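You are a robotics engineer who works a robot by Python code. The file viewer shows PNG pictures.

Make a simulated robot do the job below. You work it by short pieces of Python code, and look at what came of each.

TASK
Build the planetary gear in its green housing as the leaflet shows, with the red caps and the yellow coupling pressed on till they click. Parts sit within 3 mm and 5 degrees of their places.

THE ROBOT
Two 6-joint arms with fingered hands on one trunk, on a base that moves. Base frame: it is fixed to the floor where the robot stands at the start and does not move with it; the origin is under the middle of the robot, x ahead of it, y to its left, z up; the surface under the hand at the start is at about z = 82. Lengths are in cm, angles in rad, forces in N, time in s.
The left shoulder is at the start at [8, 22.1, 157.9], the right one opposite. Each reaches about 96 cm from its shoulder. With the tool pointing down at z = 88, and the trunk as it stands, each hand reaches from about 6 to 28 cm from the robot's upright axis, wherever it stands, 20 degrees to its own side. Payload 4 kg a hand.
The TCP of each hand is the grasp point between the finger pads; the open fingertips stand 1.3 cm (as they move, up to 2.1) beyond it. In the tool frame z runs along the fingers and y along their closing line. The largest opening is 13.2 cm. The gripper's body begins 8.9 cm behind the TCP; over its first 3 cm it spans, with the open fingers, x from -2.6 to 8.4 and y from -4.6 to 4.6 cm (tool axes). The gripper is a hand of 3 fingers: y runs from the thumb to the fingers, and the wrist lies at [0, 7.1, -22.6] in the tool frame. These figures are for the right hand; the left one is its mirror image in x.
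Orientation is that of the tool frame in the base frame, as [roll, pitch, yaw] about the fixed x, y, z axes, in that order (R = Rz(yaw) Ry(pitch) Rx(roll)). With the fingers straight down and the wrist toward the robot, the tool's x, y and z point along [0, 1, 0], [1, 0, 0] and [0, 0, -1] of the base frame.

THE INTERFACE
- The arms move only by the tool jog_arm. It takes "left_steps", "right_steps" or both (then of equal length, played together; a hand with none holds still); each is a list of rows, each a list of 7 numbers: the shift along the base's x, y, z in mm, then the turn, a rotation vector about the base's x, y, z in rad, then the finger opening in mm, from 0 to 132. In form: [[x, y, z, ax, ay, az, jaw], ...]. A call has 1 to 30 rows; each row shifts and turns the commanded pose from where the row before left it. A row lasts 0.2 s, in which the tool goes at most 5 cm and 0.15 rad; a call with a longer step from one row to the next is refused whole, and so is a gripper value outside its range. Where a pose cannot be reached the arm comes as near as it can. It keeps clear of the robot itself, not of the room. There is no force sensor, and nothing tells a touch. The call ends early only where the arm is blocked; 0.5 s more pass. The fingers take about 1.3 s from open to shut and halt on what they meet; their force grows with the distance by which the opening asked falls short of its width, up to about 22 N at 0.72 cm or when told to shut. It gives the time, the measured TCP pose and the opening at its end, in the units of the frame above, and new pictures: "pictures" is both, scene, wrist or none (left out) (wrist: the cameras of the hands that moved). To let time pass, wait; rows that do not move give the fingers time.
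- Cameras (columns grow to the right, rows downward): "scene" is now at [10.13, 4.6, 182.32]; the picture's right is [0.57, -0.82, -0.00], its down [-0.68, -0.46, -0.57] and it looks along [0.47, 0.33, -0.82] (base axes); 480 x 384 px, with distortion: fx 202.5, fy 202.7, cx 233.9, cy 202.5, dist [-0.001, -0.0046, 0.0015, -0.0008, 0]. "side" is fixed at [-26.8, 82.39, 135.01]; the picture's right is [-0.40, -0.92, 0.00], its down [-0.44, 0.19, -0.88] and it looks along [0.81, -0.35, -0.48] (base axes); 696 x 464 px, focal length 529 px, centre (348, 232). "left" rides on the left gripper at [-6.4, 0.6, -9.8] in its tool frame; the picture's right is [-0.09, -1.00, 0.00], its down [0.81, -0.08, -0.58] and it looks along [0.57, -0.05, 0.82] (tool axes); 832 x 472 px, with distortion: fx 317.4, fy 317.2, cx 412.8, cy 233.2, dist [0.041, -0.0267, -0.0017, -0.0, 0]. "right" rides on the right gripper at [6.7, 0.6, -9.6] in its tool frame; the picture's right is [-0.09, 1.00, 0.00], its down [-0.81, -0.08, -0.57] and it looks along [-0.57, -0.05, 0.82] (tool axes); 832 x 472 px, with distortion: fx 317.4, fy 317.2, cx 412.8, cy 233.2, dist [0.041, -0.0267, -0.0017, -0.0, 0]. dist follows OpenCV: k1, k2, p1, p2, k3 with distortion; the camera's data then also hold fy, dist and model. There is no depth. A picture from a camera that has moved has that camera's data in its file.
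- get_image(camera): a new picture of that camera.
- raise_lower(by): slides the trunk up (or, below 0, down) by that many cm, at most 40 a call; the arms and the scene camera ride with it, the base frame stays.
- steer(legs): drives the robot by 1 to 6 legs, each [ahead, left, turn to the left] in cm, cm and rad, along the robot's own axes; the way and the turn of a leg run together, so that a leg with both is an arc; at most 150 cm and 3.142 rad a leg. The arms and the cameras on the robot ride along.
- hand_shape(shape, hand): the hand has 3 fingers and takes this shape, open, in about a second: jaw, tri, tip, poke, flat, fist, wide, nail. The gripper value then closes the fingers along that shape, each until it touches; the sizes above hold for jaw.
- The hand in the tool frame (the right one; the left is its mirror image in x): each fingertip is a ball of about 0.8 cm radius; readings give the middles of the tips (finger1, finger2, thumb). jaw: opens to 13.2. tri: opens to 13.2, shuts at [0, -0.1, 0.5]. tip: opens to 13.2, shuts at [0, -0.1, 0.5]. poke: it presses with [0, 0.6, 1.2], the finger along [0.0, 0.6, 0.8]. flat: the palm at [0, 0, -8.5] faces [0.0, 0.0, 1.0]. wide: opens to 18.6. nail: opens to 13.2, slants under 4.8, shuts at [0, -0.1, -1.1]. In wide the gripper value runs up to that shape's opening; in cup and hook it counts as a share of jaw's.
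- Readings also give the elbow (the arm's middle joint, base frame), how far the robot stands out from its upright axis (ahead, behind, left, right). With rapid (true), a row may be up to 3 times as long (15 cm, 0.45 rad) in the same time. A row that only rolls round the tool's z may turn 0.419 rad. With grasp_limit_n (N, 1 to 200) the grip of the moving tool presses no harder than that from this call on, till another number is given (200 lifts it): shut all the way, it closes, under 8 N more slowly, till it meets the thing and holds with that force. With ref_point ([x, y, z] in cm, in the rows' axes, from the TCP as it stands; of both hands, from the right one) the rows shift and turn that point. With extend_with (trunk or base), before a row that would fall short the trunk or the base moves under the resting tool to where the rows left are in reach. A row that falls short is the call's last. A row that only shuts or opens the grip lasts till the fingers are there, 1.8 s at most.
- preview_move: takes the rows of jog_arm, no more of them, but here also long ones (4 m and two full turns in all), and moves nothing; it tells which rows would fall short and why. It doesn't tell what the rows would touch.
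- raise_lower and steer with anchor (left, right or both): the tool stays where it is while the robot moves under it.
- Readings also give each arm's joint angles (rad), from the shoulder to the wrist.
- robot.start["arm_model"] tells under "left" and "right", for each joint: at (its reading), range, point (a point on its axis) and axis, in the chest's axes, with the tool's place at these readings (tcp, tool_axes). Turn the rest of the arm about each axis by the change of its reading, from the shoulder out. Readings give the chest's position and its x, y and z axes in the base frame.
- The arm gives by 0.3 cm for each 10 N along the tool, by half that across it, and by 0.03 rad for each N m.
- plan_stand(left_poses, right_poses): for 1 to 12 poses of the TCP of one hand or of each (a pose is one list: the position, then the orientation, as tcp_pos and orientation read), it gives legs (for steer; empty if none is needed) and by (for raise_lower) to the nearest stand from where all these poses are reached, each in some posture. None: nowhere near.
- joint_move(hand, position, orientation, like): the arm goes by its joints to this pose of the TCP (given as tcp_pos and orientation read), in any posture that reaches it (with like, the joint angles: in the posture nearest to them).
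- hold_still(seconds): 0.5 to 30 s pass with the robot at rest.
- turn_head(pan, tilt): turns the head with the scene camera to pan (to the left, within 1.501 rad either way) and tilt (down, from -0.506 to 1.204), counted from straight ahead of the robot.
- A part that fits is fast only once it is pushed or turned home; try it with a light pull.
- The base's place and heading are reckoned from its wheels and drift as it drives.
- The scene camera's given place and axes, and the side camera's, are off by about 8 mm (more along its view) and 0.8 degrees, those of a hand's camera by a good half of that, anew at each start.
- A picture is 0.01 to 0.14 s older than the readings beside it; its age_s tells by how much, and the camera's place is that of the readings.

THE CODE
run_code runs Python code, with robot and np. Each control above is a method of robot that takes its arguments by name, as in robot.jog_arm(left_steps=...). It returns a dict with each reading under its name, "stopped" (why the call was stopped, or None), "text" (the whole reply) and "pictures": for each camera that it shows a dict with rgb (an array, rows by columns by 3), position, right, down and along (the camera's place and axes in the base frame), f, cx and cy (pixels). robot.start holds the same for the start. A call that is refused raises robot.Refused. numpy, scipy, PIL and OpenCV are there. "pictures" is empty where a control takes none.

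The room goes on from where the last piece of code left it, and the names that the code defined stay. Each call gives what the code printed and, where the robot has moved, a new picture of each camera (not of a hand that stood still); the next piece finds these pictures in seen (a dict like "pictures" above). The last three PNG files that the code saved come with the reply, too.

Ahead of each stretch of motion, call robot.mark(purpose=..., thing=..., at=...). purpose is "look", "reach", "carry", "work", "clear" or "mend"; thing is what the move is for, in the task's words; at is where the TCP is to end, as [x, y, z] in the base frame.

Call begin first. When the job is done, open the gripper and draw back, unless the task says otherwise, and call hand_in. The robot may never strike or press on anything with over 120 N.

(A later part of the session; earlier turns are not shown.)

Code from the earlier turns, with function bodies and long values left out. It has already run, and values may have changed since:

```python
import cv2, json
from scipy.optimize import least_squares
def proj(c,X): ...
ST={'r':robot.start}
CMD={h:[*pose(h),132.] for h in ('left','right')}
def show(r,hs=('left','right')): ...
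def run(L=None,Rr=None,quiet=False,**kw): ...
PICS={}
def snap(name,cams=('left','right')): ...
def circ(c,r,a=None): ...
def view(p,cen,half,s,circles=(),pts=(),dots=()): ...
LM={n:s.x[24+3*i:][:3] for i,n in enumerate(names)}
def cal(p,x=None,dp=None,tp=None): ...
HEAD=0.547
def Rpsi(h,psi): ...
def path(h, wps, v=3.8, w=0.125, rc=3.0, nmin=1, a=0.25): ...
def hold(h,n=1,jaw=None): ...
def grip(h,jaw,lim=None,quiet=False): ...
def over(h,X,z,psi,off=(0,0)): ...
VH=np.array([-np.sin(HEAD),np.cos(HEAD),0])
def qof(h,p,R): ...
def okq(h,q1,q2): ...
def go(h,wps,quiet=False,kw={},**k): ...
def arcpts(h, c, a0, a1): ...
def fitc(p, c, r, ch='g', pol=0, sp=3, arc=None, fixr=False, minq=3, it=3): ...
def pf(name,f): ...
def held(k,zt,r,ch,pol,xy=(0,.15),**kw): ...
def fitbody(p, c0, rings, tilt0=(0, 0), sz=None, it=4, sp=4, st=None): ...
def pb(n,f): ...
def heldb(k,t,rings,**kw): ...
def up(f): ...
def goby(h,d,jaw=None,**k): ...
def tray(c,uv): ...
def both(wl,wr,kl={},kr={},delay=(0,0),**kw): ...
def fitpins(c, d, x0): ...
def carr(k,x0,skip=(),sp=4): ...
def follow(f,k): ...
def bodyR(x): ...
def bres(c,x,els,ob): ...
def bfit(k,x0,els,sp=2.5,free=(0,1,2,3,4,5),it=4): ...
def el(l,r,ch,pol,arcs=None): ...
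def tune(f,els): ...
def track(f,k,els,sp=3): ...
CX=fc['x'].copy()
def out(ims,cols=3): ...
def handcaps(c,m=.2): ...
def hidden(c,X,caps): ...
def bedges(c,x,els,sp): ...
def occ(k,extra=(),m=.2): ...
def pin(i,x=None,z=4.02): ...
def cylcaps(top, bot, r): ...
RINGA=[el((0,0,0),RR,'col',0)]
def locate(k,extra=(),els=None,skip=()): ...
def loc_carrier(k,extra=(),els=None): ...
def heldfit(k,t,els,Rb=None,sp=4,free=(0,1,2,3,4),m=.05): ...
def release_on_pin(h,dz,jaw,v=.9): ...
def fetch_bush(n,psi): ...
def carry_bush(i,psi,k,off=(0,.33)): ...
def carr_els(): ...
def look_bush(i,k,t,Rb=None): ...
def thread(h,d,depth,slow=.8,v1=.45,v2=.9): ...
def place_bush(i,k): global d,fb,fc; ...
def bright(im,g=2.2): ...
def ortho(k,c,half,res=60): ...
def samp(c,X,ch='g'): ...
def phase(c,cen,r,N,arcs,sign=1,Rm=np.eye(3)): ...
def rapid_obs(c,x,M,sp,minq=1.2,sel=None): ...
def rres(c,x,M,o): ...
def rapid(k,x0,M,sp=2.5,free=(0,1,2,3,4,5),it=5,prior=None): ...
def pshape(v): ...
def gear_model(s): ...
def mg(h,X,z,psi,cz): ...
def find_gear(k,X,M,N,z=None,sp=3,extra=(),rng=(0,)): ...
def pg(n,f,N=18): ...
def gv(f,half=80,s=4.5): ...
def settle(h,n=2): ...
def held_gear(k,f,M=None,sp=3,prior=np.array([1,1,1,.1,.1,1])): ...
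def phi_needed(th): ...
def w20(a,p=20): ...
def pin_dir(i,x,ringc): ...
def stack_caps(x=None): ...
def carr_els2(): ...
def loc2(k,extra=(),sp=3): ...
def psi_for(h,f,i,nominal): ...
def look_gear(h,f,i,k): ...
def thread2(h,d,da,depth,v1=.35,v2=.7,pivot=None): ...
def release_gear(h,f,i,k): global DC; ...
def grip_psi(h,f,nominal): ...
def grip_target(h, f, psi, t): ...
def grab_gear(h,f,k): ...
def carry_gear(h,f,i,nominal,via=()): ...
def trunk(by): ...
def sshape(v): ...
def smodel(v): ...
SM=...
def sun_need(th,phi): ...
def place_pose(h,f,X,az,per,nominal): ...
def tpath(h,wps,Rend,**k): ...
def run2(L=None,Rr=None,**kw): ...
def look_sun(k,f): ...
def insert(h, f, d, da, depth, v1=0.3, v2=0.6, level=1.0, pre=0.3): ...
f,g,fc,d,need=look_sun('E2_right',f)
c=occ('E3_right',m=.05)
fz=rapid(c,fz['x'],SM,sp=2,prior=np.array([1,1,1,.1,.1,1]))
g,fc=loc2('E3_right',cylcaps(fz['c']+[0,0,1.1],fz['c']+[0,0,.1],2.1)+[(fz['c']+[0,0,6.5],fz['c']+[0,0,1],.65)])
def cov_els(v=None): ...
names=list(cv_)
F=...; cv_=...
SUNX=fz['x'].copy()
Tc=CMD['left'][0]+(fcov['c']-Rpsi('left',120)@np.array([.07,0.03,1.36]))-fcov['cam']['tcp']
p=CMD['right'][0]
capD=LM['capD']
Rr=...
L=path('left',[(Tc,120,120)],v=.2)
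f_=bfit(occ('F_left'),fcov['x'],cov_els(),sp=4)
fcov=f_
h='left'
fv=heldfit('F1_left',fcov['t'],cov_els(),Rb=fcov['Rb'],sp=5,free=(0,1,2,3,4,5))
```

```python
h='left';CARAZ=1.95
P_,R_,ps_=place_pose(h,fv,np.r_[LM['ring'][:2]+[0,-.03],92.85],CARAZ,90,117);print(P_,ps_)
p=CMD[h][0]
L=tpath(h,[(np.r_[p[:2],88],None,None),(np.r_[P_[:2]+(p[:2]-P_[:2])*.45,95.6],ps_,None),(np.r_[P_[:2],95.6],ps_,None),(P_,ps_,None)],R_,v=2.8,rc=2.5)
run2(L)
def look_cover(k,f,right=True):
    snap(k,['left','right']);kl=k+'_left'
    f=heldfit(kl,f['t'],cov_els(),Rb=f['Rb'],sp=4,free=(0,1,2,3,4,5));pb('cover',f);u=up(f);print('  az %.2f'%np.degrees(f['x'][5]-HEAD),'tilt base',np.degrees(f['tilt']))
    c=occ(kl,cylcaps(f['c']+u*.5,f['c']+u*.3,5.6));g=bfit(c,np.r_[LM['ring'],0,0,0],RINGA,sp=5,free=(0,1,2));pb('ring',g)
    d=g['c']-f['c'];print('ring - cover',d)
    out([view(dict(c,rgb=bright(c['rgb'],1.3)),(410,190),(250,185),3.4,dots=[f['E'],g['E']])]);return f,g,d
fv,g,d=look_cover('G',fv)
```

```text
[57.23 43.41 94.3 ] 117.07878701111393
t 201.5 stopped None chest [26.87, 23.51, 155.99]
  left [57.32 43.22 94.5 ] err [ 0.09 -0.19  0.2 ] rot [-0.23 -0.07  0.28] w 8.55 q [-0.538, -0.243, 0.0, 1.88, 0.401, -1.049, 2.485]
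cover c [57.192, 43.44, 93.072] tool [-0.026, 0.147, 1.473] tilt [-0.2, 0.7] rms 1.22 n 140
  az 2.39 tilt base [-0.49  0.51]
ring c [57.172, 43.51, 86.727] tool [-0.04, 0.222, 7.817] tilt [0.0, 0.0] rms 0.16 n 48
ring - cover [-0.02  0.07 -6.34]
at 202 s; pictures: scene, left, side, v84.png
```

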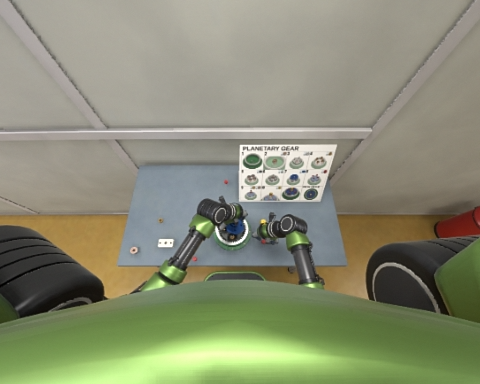

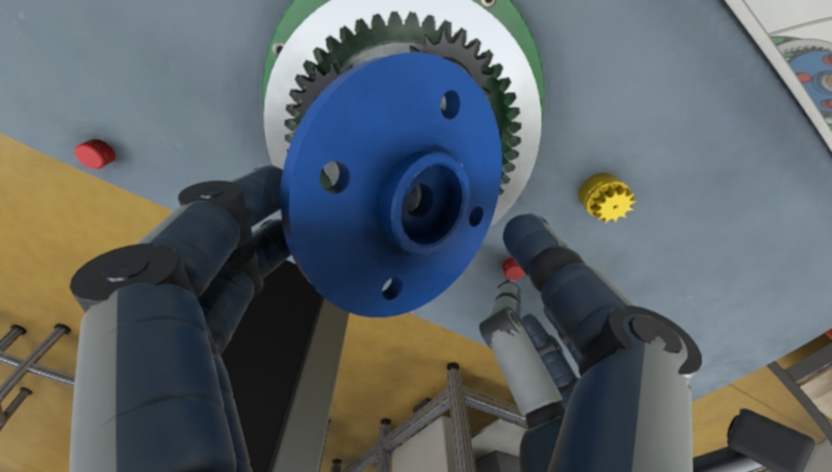

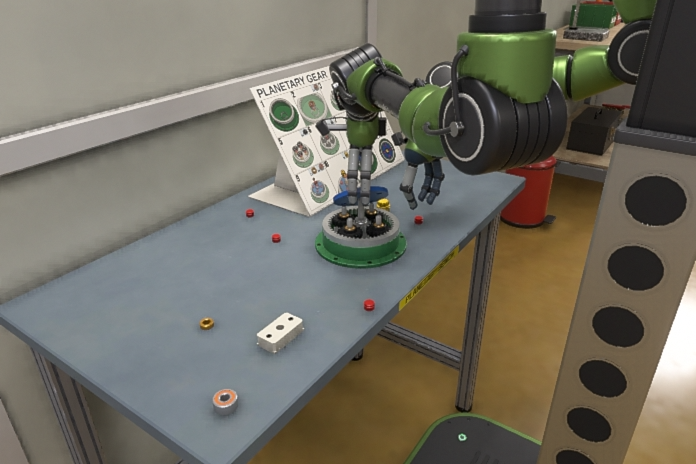

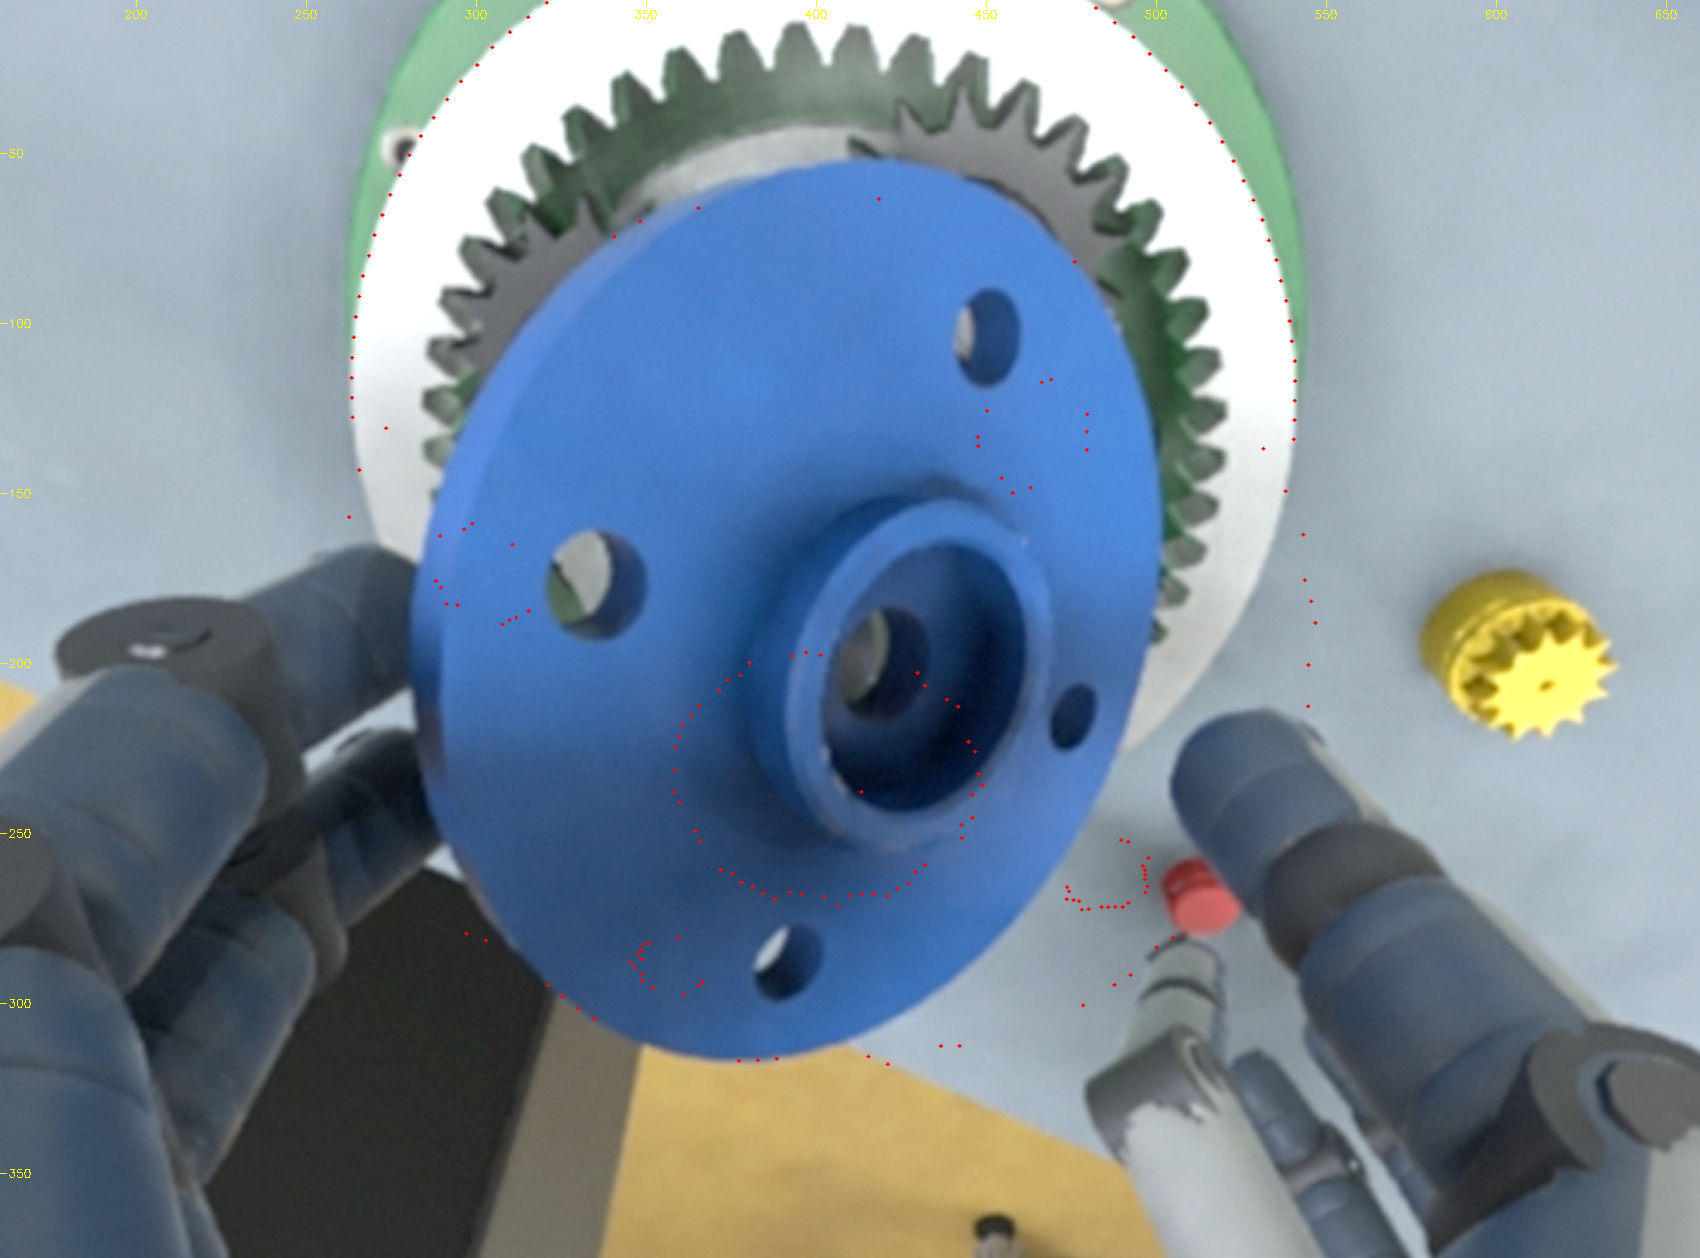

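```python
snap('G1',['left','right','side','scene'])
print(ST['r']['left_fingertips'],ST['r']['left_width'])
c=cal('G1_left')
uv=np.array([(450.5,104),(335.5,177),(392,288),(476,215.5)])
Pl=np.array([[4*np.cos(a*np.pi/2),4*np.sin(a*np.pi/2),.83] for a in range(4)])
best=None
for tx in (-.5,0,.5):
  for ty in (-.5,0,.5):
    s=least_squares(lambda x:(proj(c,x[:3]+Pl@bodyR(x).T)-uv).ravel(),np.r_[57.2,43.5,92,tx,ty,HEAD])
    if best is None or s.cost<best.cost: best=s
print(best.cost,best.x,np.degrees(best.x[3:]))
ft=bfit(occ('G1_left'),best.x,cov_els()[2:],sp=3);pb('cover',ft);print(np.degrees(ft['tilt']),np.degrees(ft['x'][5]-HEAD))
Rb=bodyR(ft['x']);rim=lambda z:ft['c']+circ([0,0,z],5.39,np.linspace(0,6.28,60))@Rb.T
print('rim low/high',rim(0)[rim(0)[:,2].argmin()],rim(0)[rim(0)[:,2].argmax()])
tips=c['tcp']+c['tips']@c['Rt'].T;print('tips in cover frame',(tips-ft['c'])@Rb)
top=SUNX[:3]+[0,0,6.85];print('shaft top',top,'in cover frame',(top-ft['c'])@Rb)
out([view(dict(c,rgb=bright(c['rgb'],1.4)),(410,190),(160,150),3,pts=[top],dots=[ft['E'],proj(c,rim(0)),proj(c,rim(.83))]),view('G1_side',ft['c'],(53,50),9,dots=[proj(cal('G1_side'),rim(0))]),view('G1_right',(160,200),(160,150),3),view('G1_scene',ft['c'],(32,30),15)],2)
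```

```text
[[-1.22, 5.03, 0.54], [1.19, 5.19, 0.6], [0.06, -4.63, 0.52]] 8.55
0.11510063203625669 [57.31 43.36 91.8   0.14  0.67  0.66] [ 7.88 38.58 37.57]
cover c [57.431, 43.386, 91.797] tool [-0.225, -0.125, 2.692] tilt [-34.7, 10.8] rms 0.87 n 145
[ 8.85 35.29] 6.6403393035122855
rim low/high [61.57 42.06 88.6 ] [53.22 44.43 94.99]
tips in cover frame [[-1.13  5.46 -1.03]
 [-3.31  4.6  -1.6 ]
 [ 0.01 -2.64  4.26]]
shaft top [57.18 43.34 92.26] in cover frame [-0.37  0.3   0.24]
at 204 s; pictures: v85.png
```

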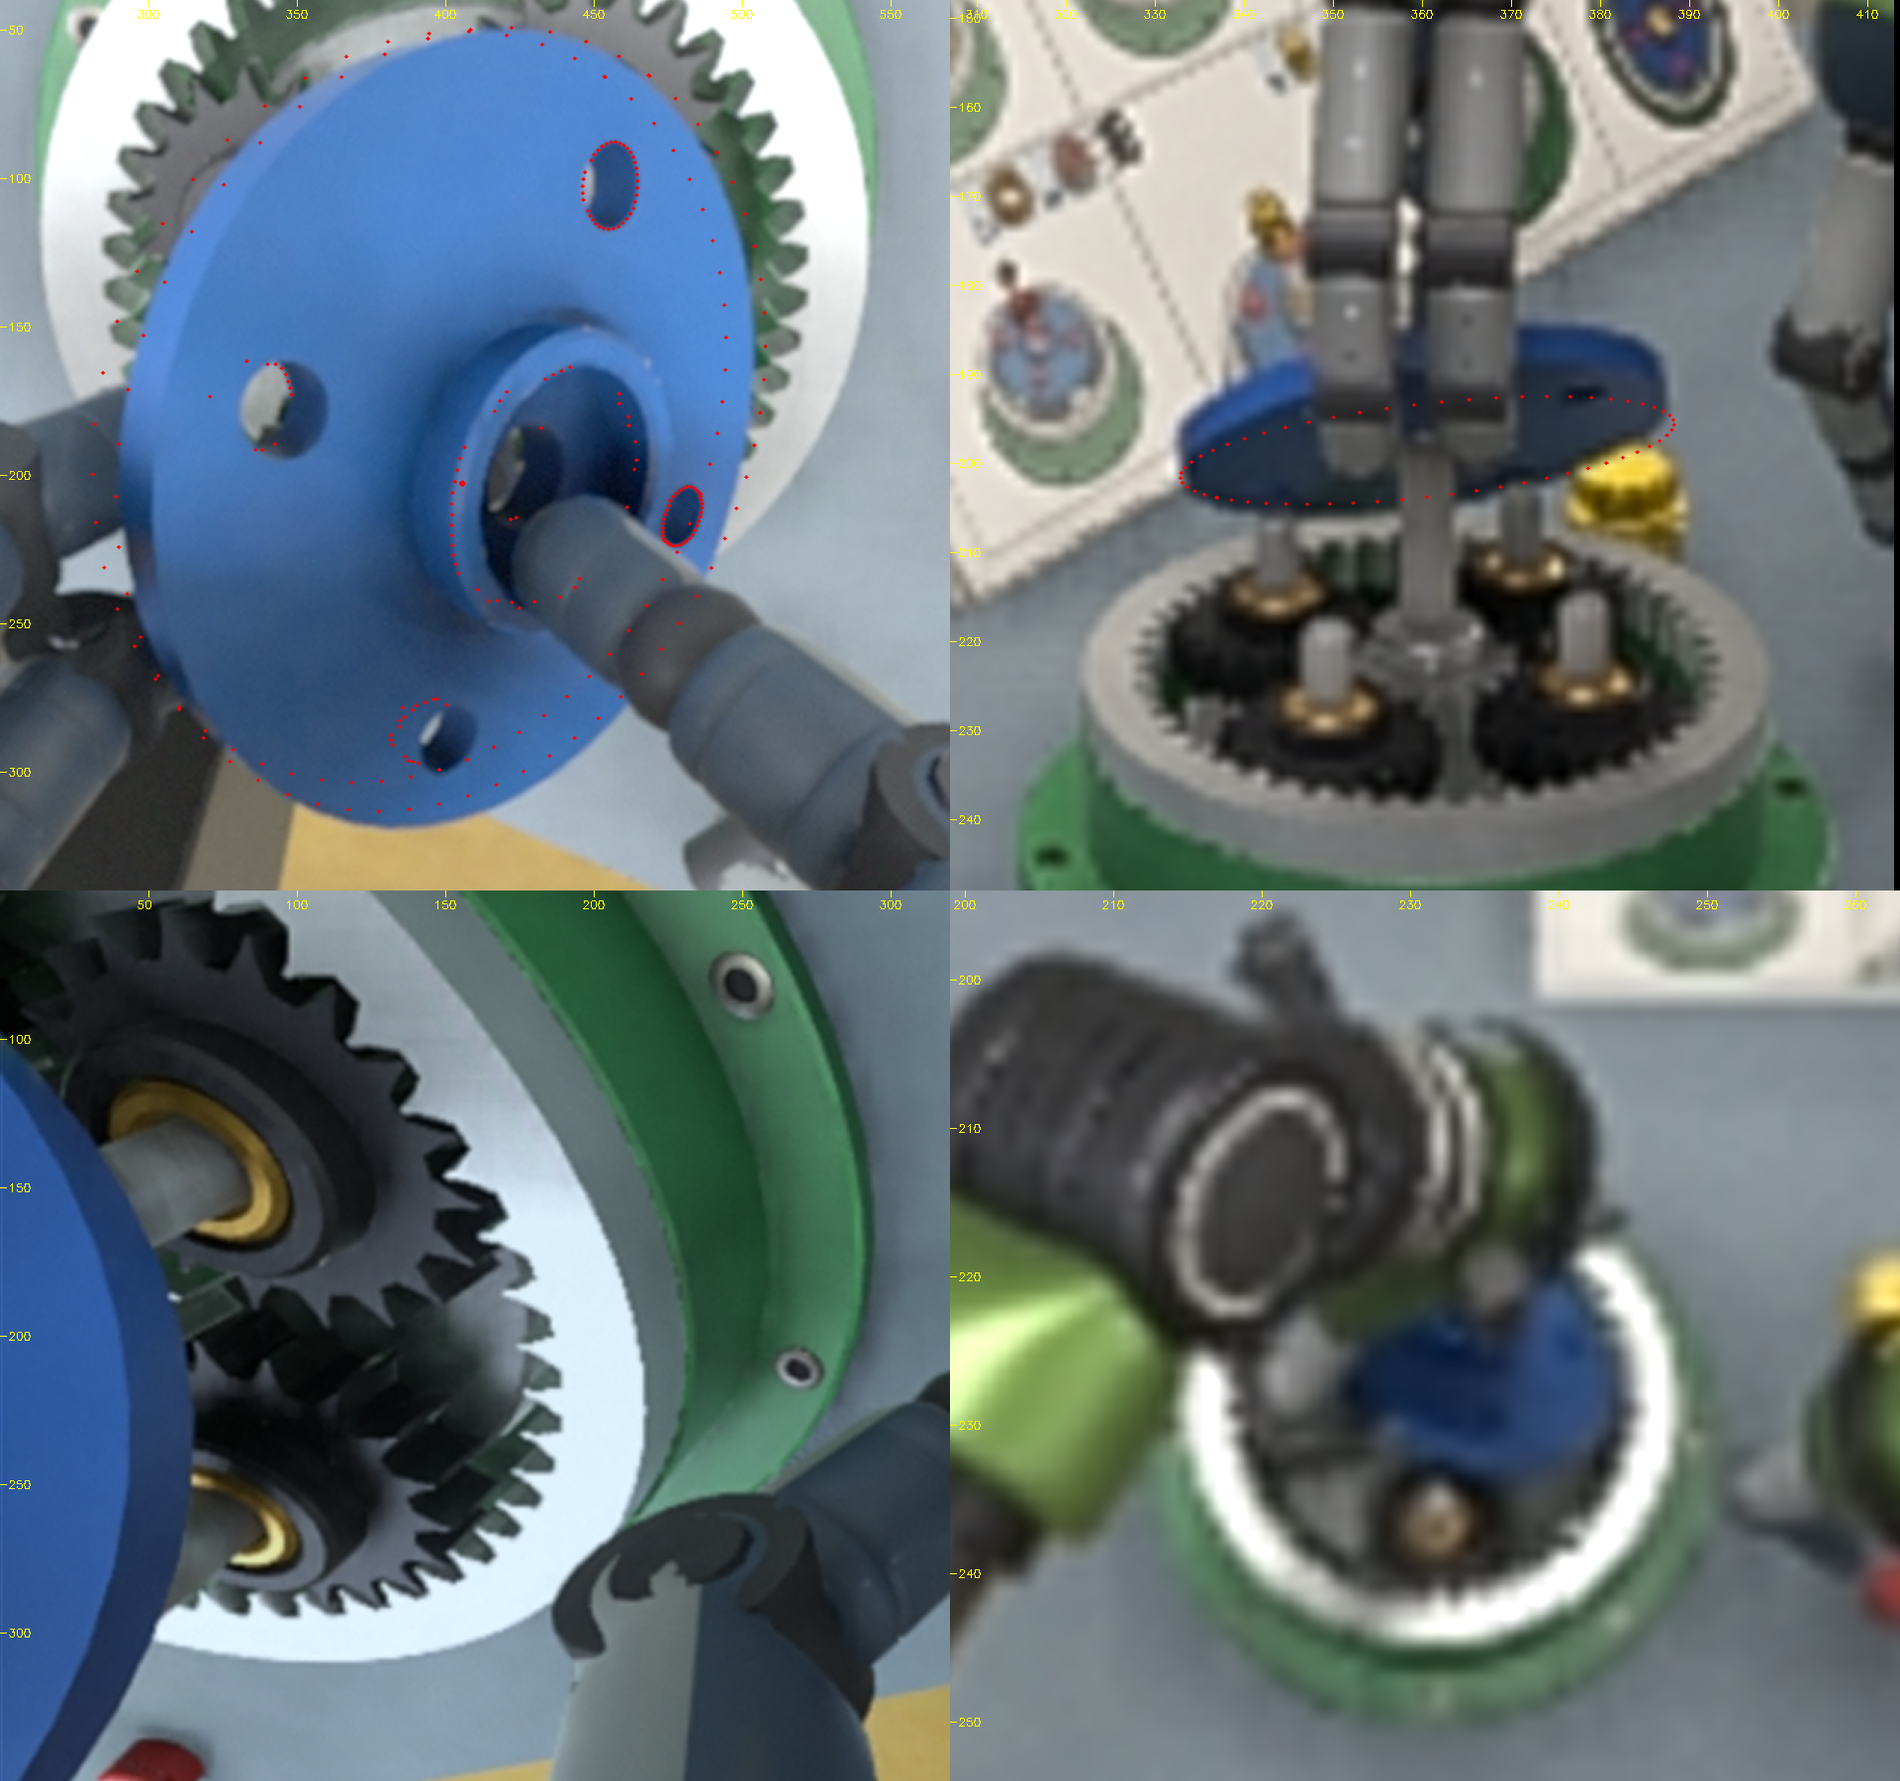

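```python
g_=robot.get_image(camera='left');print([k for k in g_]);print(g_['text'][:1500])
snap('G2',['left','side','right'])
out([bright(PICS['G2_left']['rgb'],1.4),PICS['G2_right']['rgb']],1)
out([cv2.resize(bright(PICS['G2_left']['rgb'],1.6)[30:400,130:620],None,fx=3.5,fy=3.5,interpolation=cv2.INTER_CUBIC)])
```

```text
['stopped', 'text', 'taken', 'pictures']
taken
at 204 s; pictures: v86.png, v87.png
```

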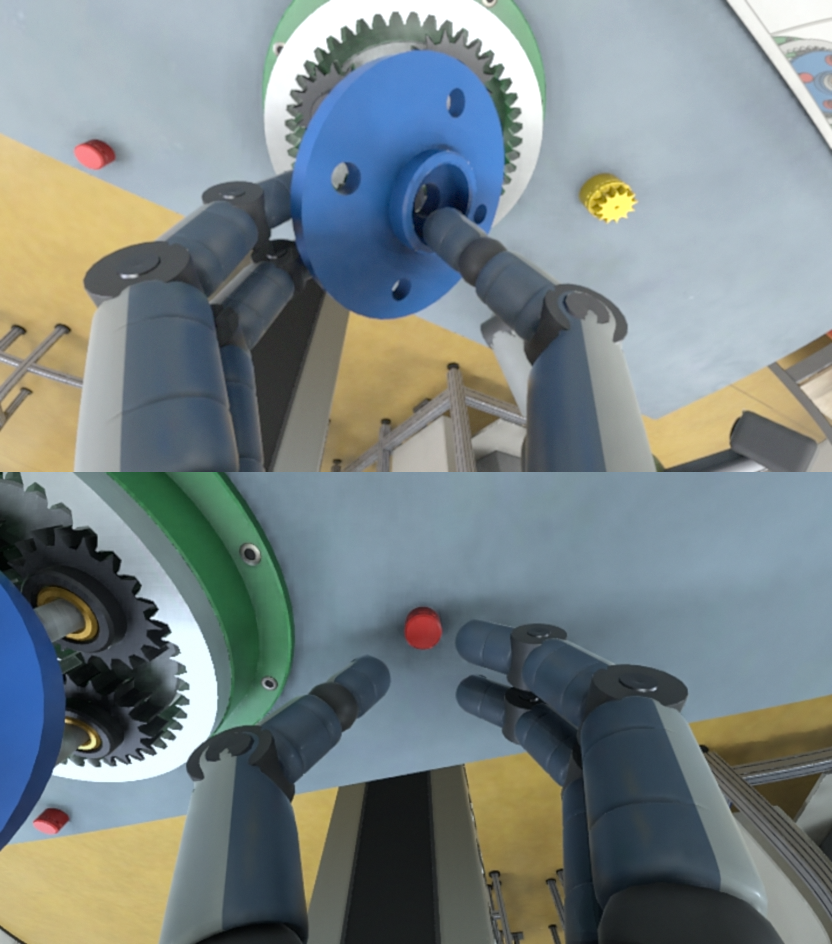

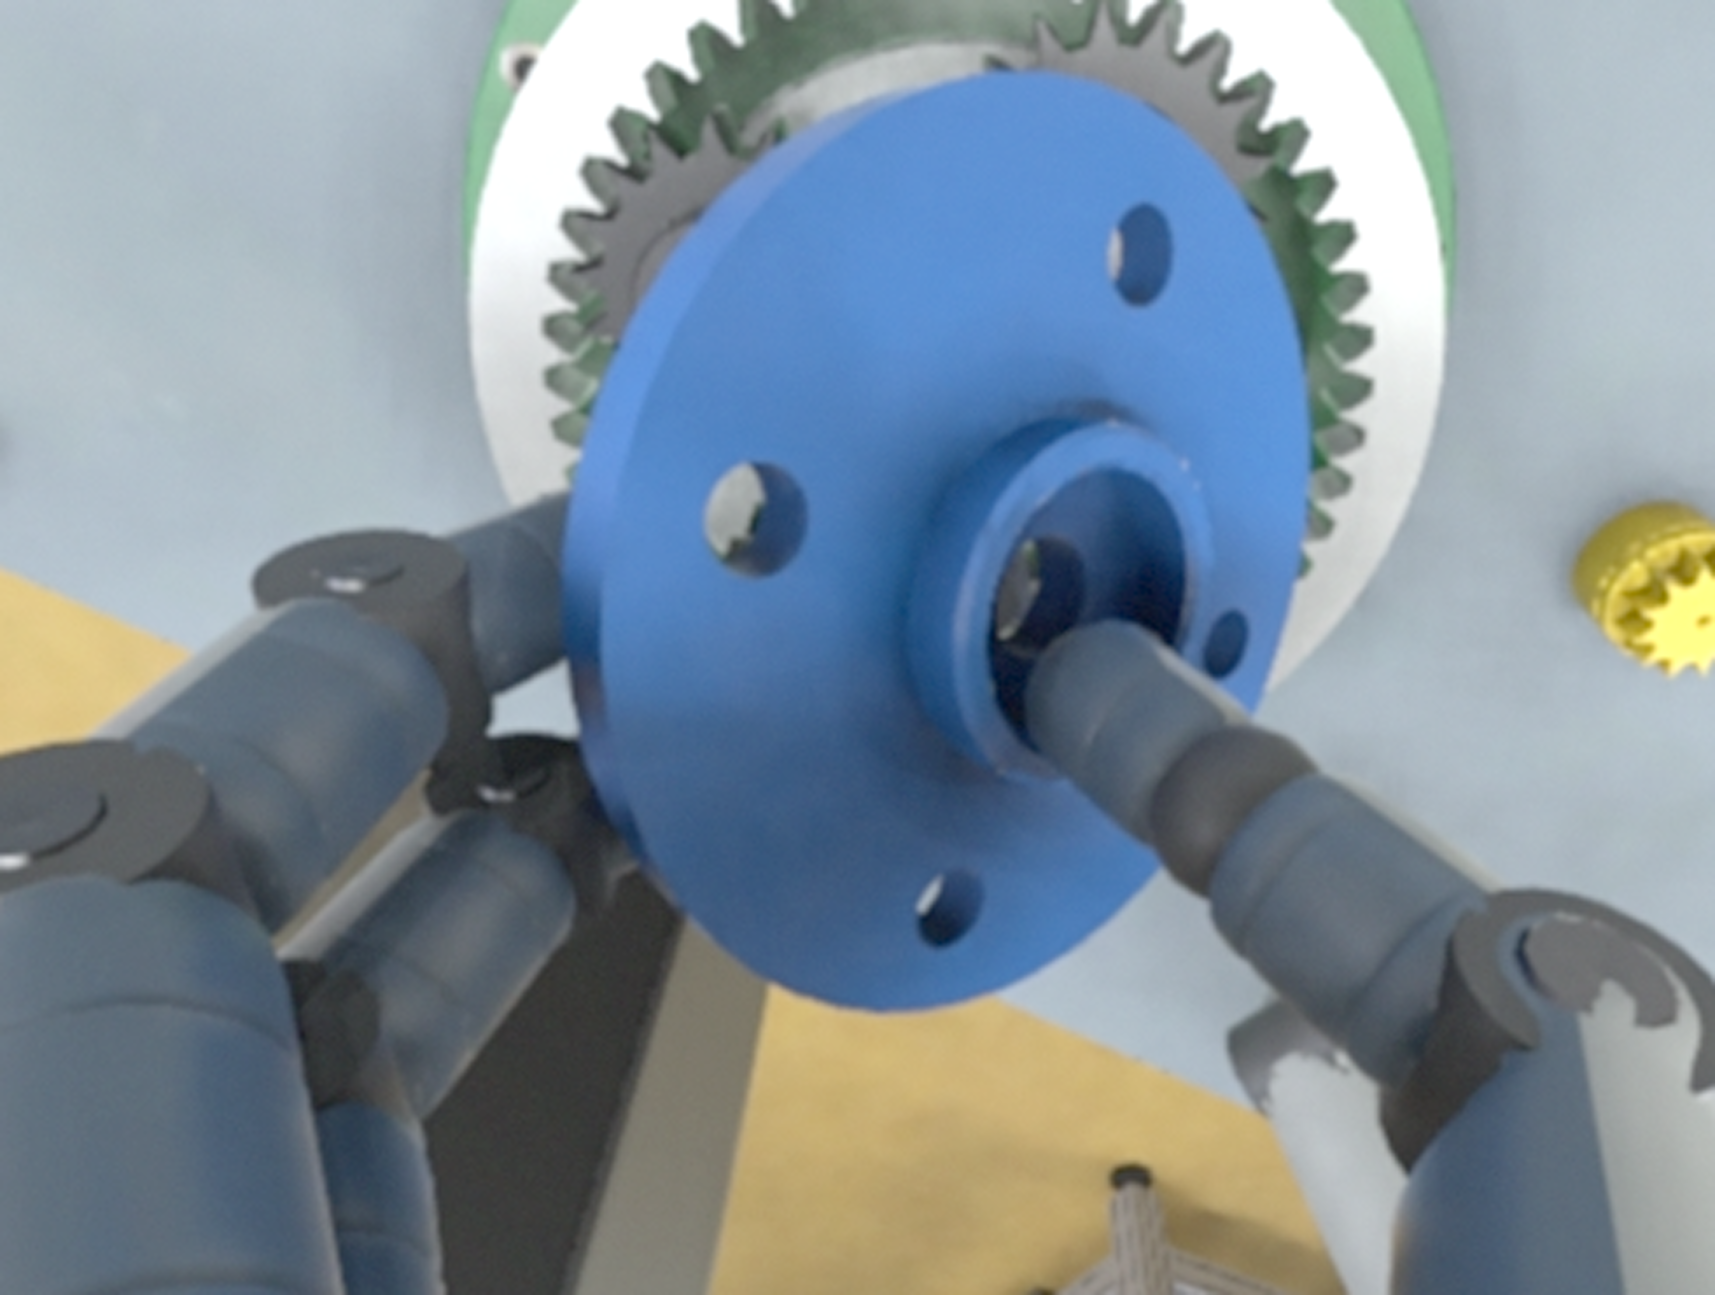

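```python
r=robot.hold_still(seconds=.5);ST['r']=r;show(r,['left']);print(r['left_fingertips'])
snap('G3',['left','side','right'])
def fit_tilted(k,uv=None,x0=None):
    c=occ(k,m=.05)
    if uv is not None:
        best=None
        for tx in (-.5,0,.5):
          for ty in (-.5,0,.5):
            s=least_squares(lambda x:(proj(c,x[:3]+Pl@bodyR(x).T)-uv).ravel(),np.r_[57.2,43.5,92,tx,ty,HEAD])
            if best is None or s.cost<best.cost: best=s
        x0=best.x
    E=cov_els();E=[el([0,0,cv_['t']],cv_['R'],'col',0,[(60,300)]),el([0,0,0],cv_['R'],'col',0,[(-40,40)]),E[2]]+E[4:]
    ft=bfit(c,x0,E,sp=3);pb('cover',ft);u=up(ft)
    print('tilt %.1f low side az(head) %.1f  hole az %.1f'%(np.degrees(np.arccos(u[2])),np.degrees(np.arctan2(u[1],u[0])-HEAD),np.degrees(ft['x'][5]-HEAD)))
    return ft
ft=fit_tilted('G3_left',np.array([(455.7,102.5),(346.3,178),(401.5,289),(480.5,213.5)]));c=ft['cam']
Rb=bodyR(ft['x']);rim=lambda z:ft['c']+circ([0,0,z],5.39,np.linspace(0,6.28,60))@Rb.T
tips=c['tcp']+c['tips']@c['Rt'].T;print('tips',tips,'\n in cover frame',(tips-ft['c'])@Rb)
g=bfit(occ('G3_left',[(ft['c'],ft['c']+[0,0,.1],5.3)]),np.r_[LM['ring'],0,0,0],RINGA,sp=5,free=(0,1,2));pb('ring',g)
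x=CX.copy();x[:3]=g['c']+[0,-.03,-1.39]
print('shaft top in cover frame',(x[:3]+[0,0,6.92]-ft['c'])@Rb)
for i in range(4): print('pin',i,(pin(i,x)-ft['c'])@Rb)
out([view(dict(c,rgb=bright(c['rgb'],1.4)),(410,190),(160,150),3,dots=[ft['E']]),view('G3_side',ft['c'],(53,50),9,dots=[proj(cal('G3_side'),rim(0))]),view('G3_right',(160,200),(160,150),3,dots=[proj(cal('G3_right'),rim(0)),proj(cal('G3_right'),rim(.83))])],2)
```

```text
t 204.1 stopped None chest [26.88, 23.51, 155.98]
  left [57.21 43.4  94.43] err [-0.02 -0.01  0.13] rot [-0.23 -0.07  0.28] w 2.98 q [-0.538, -0.244, 0.0, 1.878, 0.401, -1.047, 2.484]
[[-1.23, 3.91, 0.44], [1.23, 2.88, 0.48], [0.01, -1.07, 0.3]]
cover c [57.465, 43.321, 91.855] tool [-0.129, -0.274, 2.589] tilt [-39.8, 13.7] rms 0.24 n 303
tilt 42.0 low side az(head) -43.7  hole az 6.0
tips [[54.45 46.43 93.99]
 [54.05 43.79 93.95]
 [58.06 42.78 94.15]] 
 in cover frame [[-0.84  4.69 -0.83]
 [-2.76  2.84 -0.75]
 [-0.96  0.52  2.17]]
ring c [57.052, 43.497, 86.708] tool [-0.04, 0.191, 7.734] tilt [0.0, 0.0] rms 0.10 n 55
shaft top in cover frame [-0.33  0.48 -0.01]
pin 0 [ 4.44 -0.75 -0.28]
pin 1 [ 1.7   2.43 -4.07]
pin 2 [-2.6  -1.25 -4.04]
pin 3 [ 0.15 -4.43 -0.25]
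at 204 s; pictures: scene, left, side, v88.png
```

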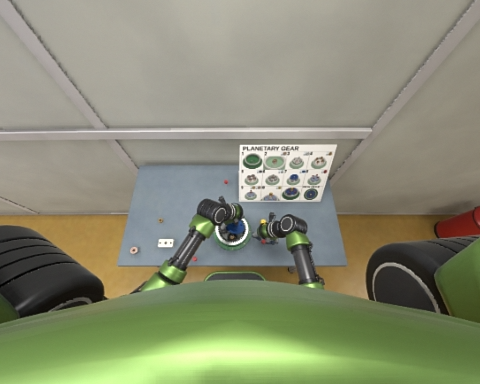

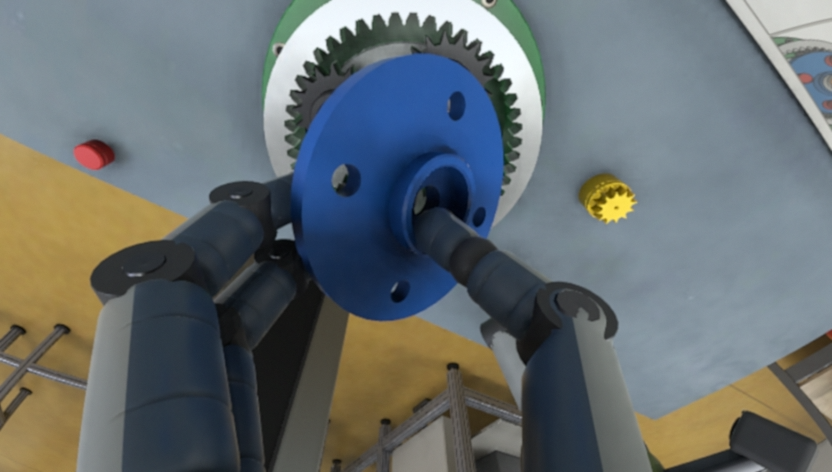

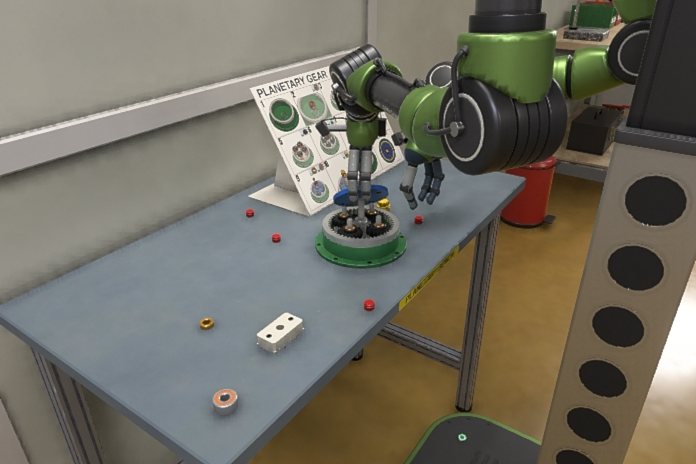

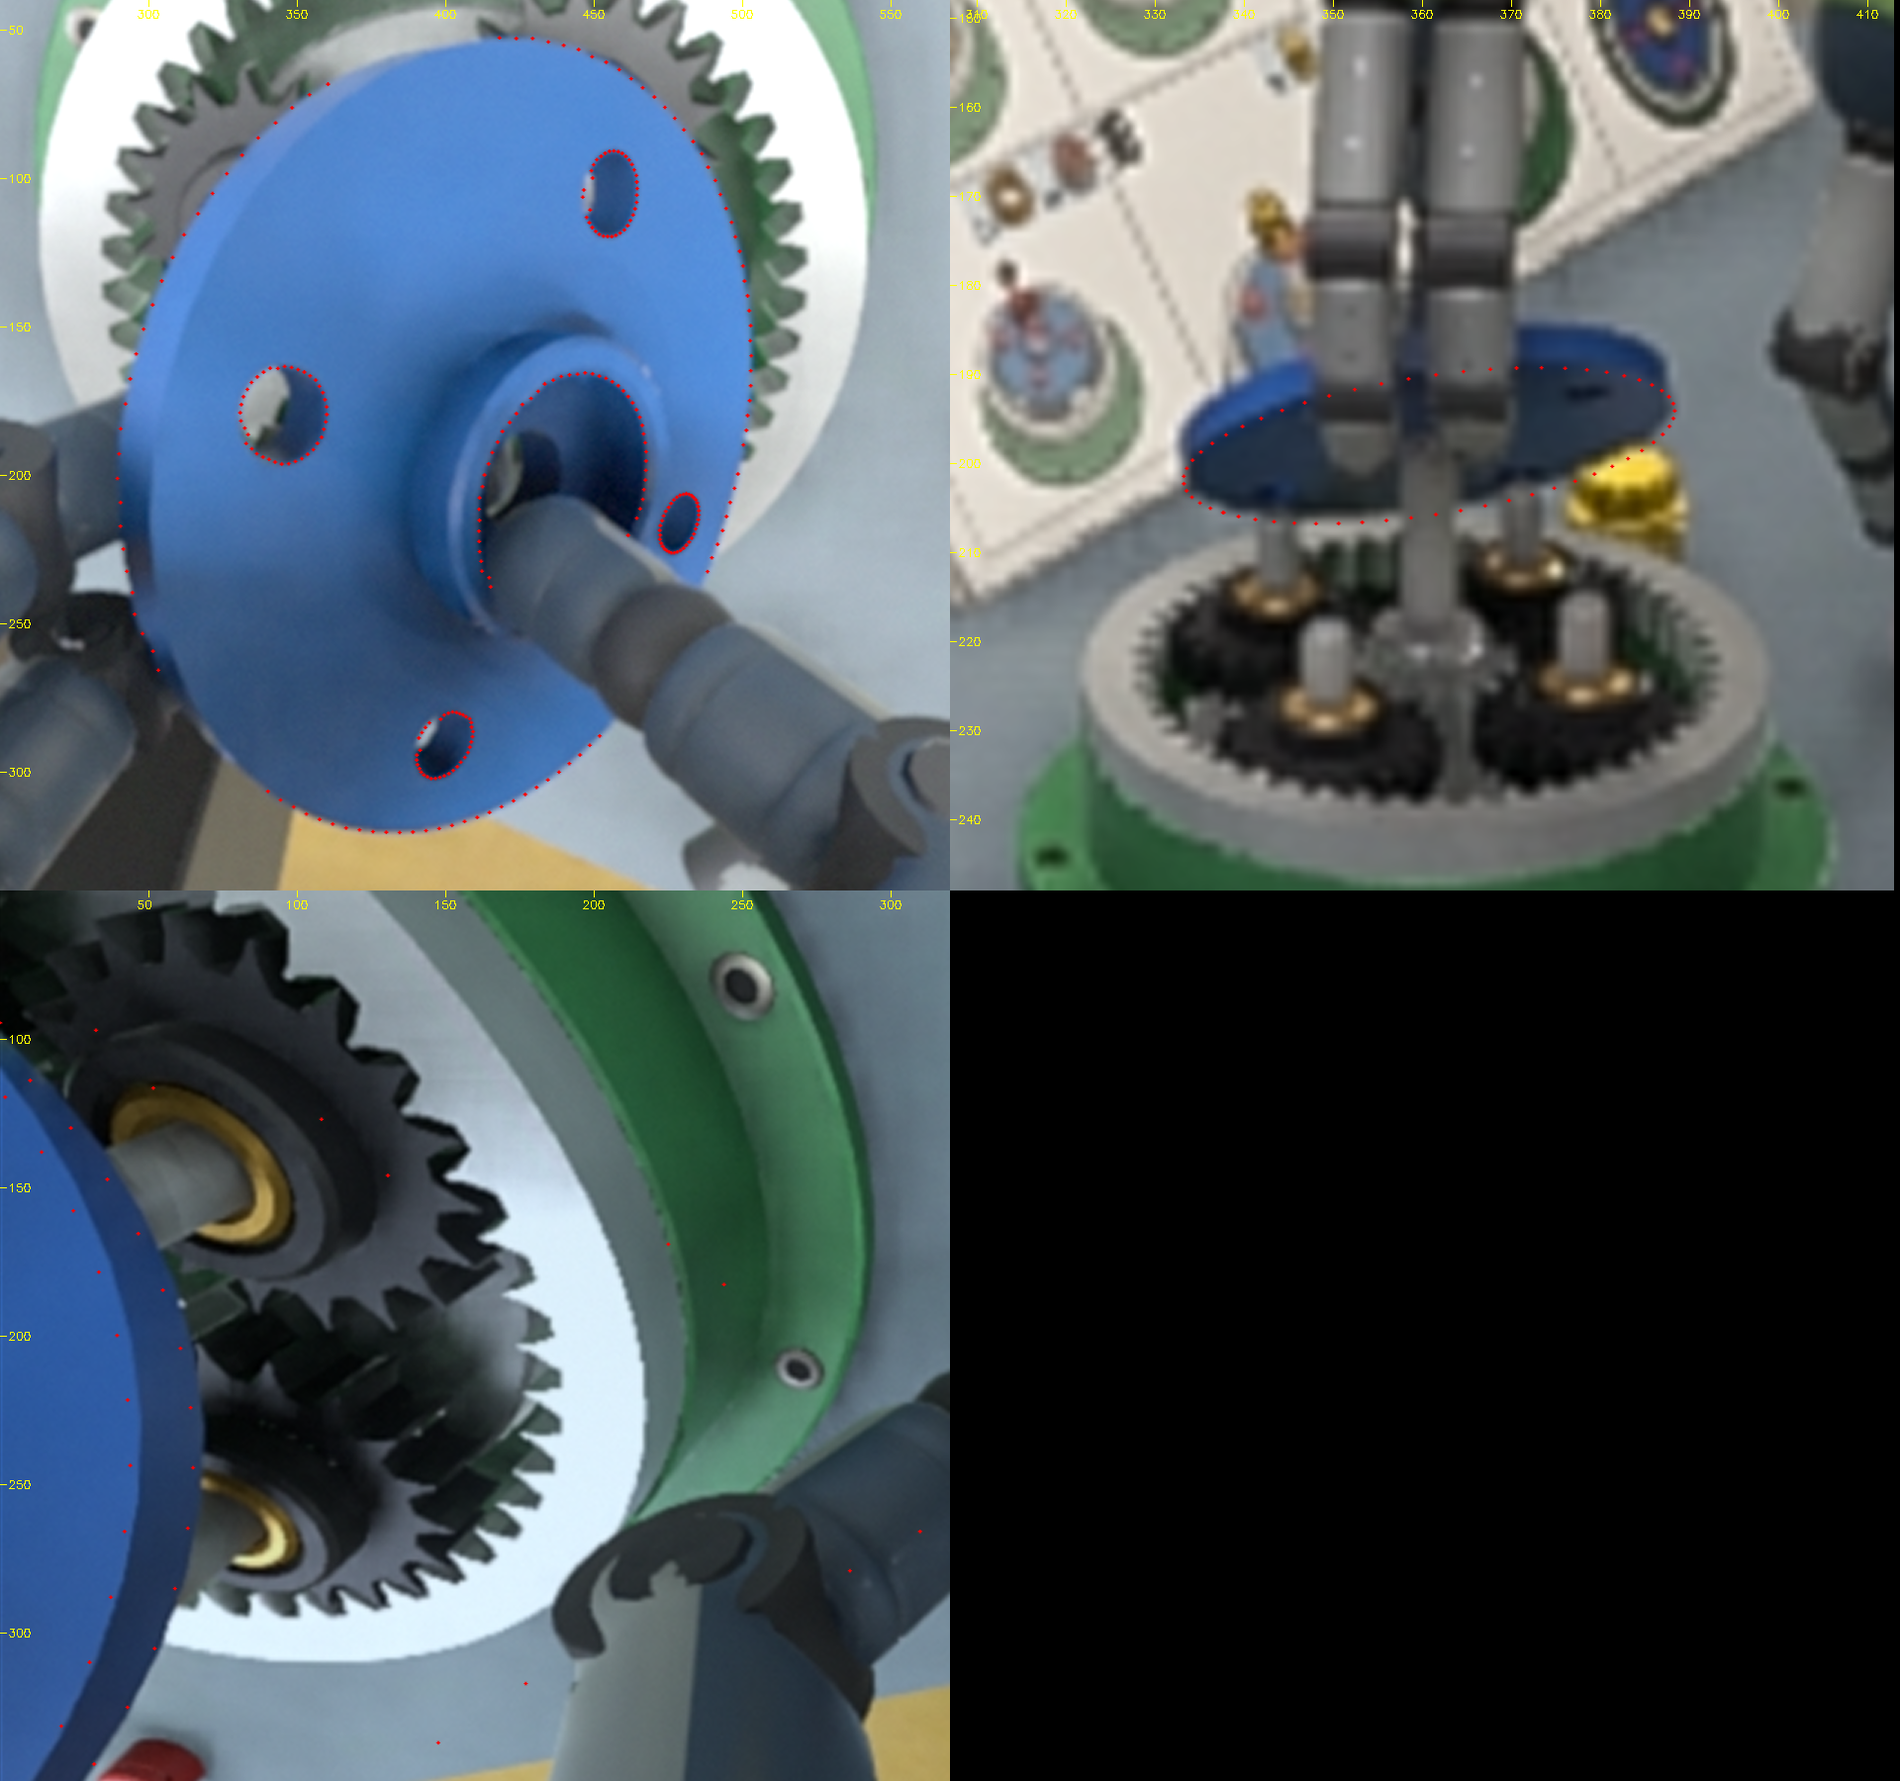

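```python
h='left';p,R,j=CMD[h];ty=R[:,1]*[1,1,0]
ws=[0,5,10,15,20,25,30,35,41,48,55,62,68,68]
sh=[0,.15,.42,.67,.92,1.17,1.42,1.7,2.02,2.37,2.72,3.04,3.2,3.2]
ws=ws[1:];sh=sh[1:]
robot.mark(purpose='mend',thing='blue cover',at=list(p+ty*3.2))
run2(L=[(p+ty*s_,R,float(w_)) for s_,w_ in zip(sh,ws)],grasp_limit_n=4);print(ST['r']['left_fingertips'])
snap('G4',['left','side'])
def rep(k,ft):
    c=ft['cam'];Rb=bodyR(ft['x']);tips=c['tcp']+c['tips']@c['Rt'].T;print('tips in cover frame',((tips-ft['c'])@Rb).round(2).tolist())
    g=bfit(occ(k,[(ft['c'],ft['c']+[0,0,.1],5.3)]),np.r_[LM['ring'],0,0,0],RINGA,sp=5,free=(0,1,2));pb('ring',g)
    x=CX.copy();x[:3]=g['c']+[0,-.03,-1.39];top=x[:3]+[0,0,6.92]
    print('shaft top in cover frame',(top-ft['c'])@Rb,'cover-top',ft['c']-top,'thumb-top',tips[2]-top)
    for i in range(4): print('pin',i,(pin(i,x)-ft['c'])@Rb)
    out([view(dict(c,rgb=bright(c['rgb'],1.4)),ft['c']+[0,0,.8],(170,160),3,dots=[ft['E']]),view(k.replace('left','side'),LM['ring']+[0,0,4],(50,53),9)],2)
    return g,top,tips
try:
    ft2=fit_tilted('G4_left',x0=ft['x']);ft2=fit_tilted('G4_left',x0=ft2['x']);g,top,tips=rep('G4_left',ft2)
except Exception as e: print(e)
```

```text
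t 207.9 stopped None chest [26.85, 23.5, 155.99]
  left [54.47 44.75 94.43] err [-0.03 -0.33  0.13] rot [-0.23 -0.07  0.28] w 6.75 q [-0.471, -0.314, 0.0, 1.936, 0.443, -1.063, 2.409]
[[-1.19, 4.22, 0.52], [1.16, 4.19, 0.41], [0.01, -4.22, 0.44]]
cover c [57.469, 43.282, 91.847] tool [-0.074, -3.395, 2.552] tilt [-38.4, 13.4] rms 0.99 n 158
tilt 40.6 low side az(head) -43.3  hole az 5.5
cover c [57.481, 43.251, 91.784] tool [-0.053, -3.421, 2.615] tilt [-37.9, 13.5] rms 1.06 n 156
tilt 40.3 low side az(head) -43.0  hole az 5.4
tips in cover frame [[-1.63, 7.31, -2.82], [-3.72, 6.32, -3.24], [-0.82, 0.42, 2.13]]
ring c [57.188, 43.445, 86.672] tool [-0.046, -3.056, 7.726] tilt [0.0, 0.0] rms 0.15 n 69
shaft top in cover frame [-0.27  0.45  0.11] cover-top [ 0.29 -0.16 -0.42] thumb-top [ 0.93 -0.64  1.76]
pin 0 [ 4.52 -0.71 -0.26]
pin 1 [ 1.68  2.54 -3.92]
pin 2 [-2.57 -1.19 -3.94]
pin 3 [ 0.27 -4.44 -0.28]
at 208 s; pictures: scene, left, side, v89.png
```

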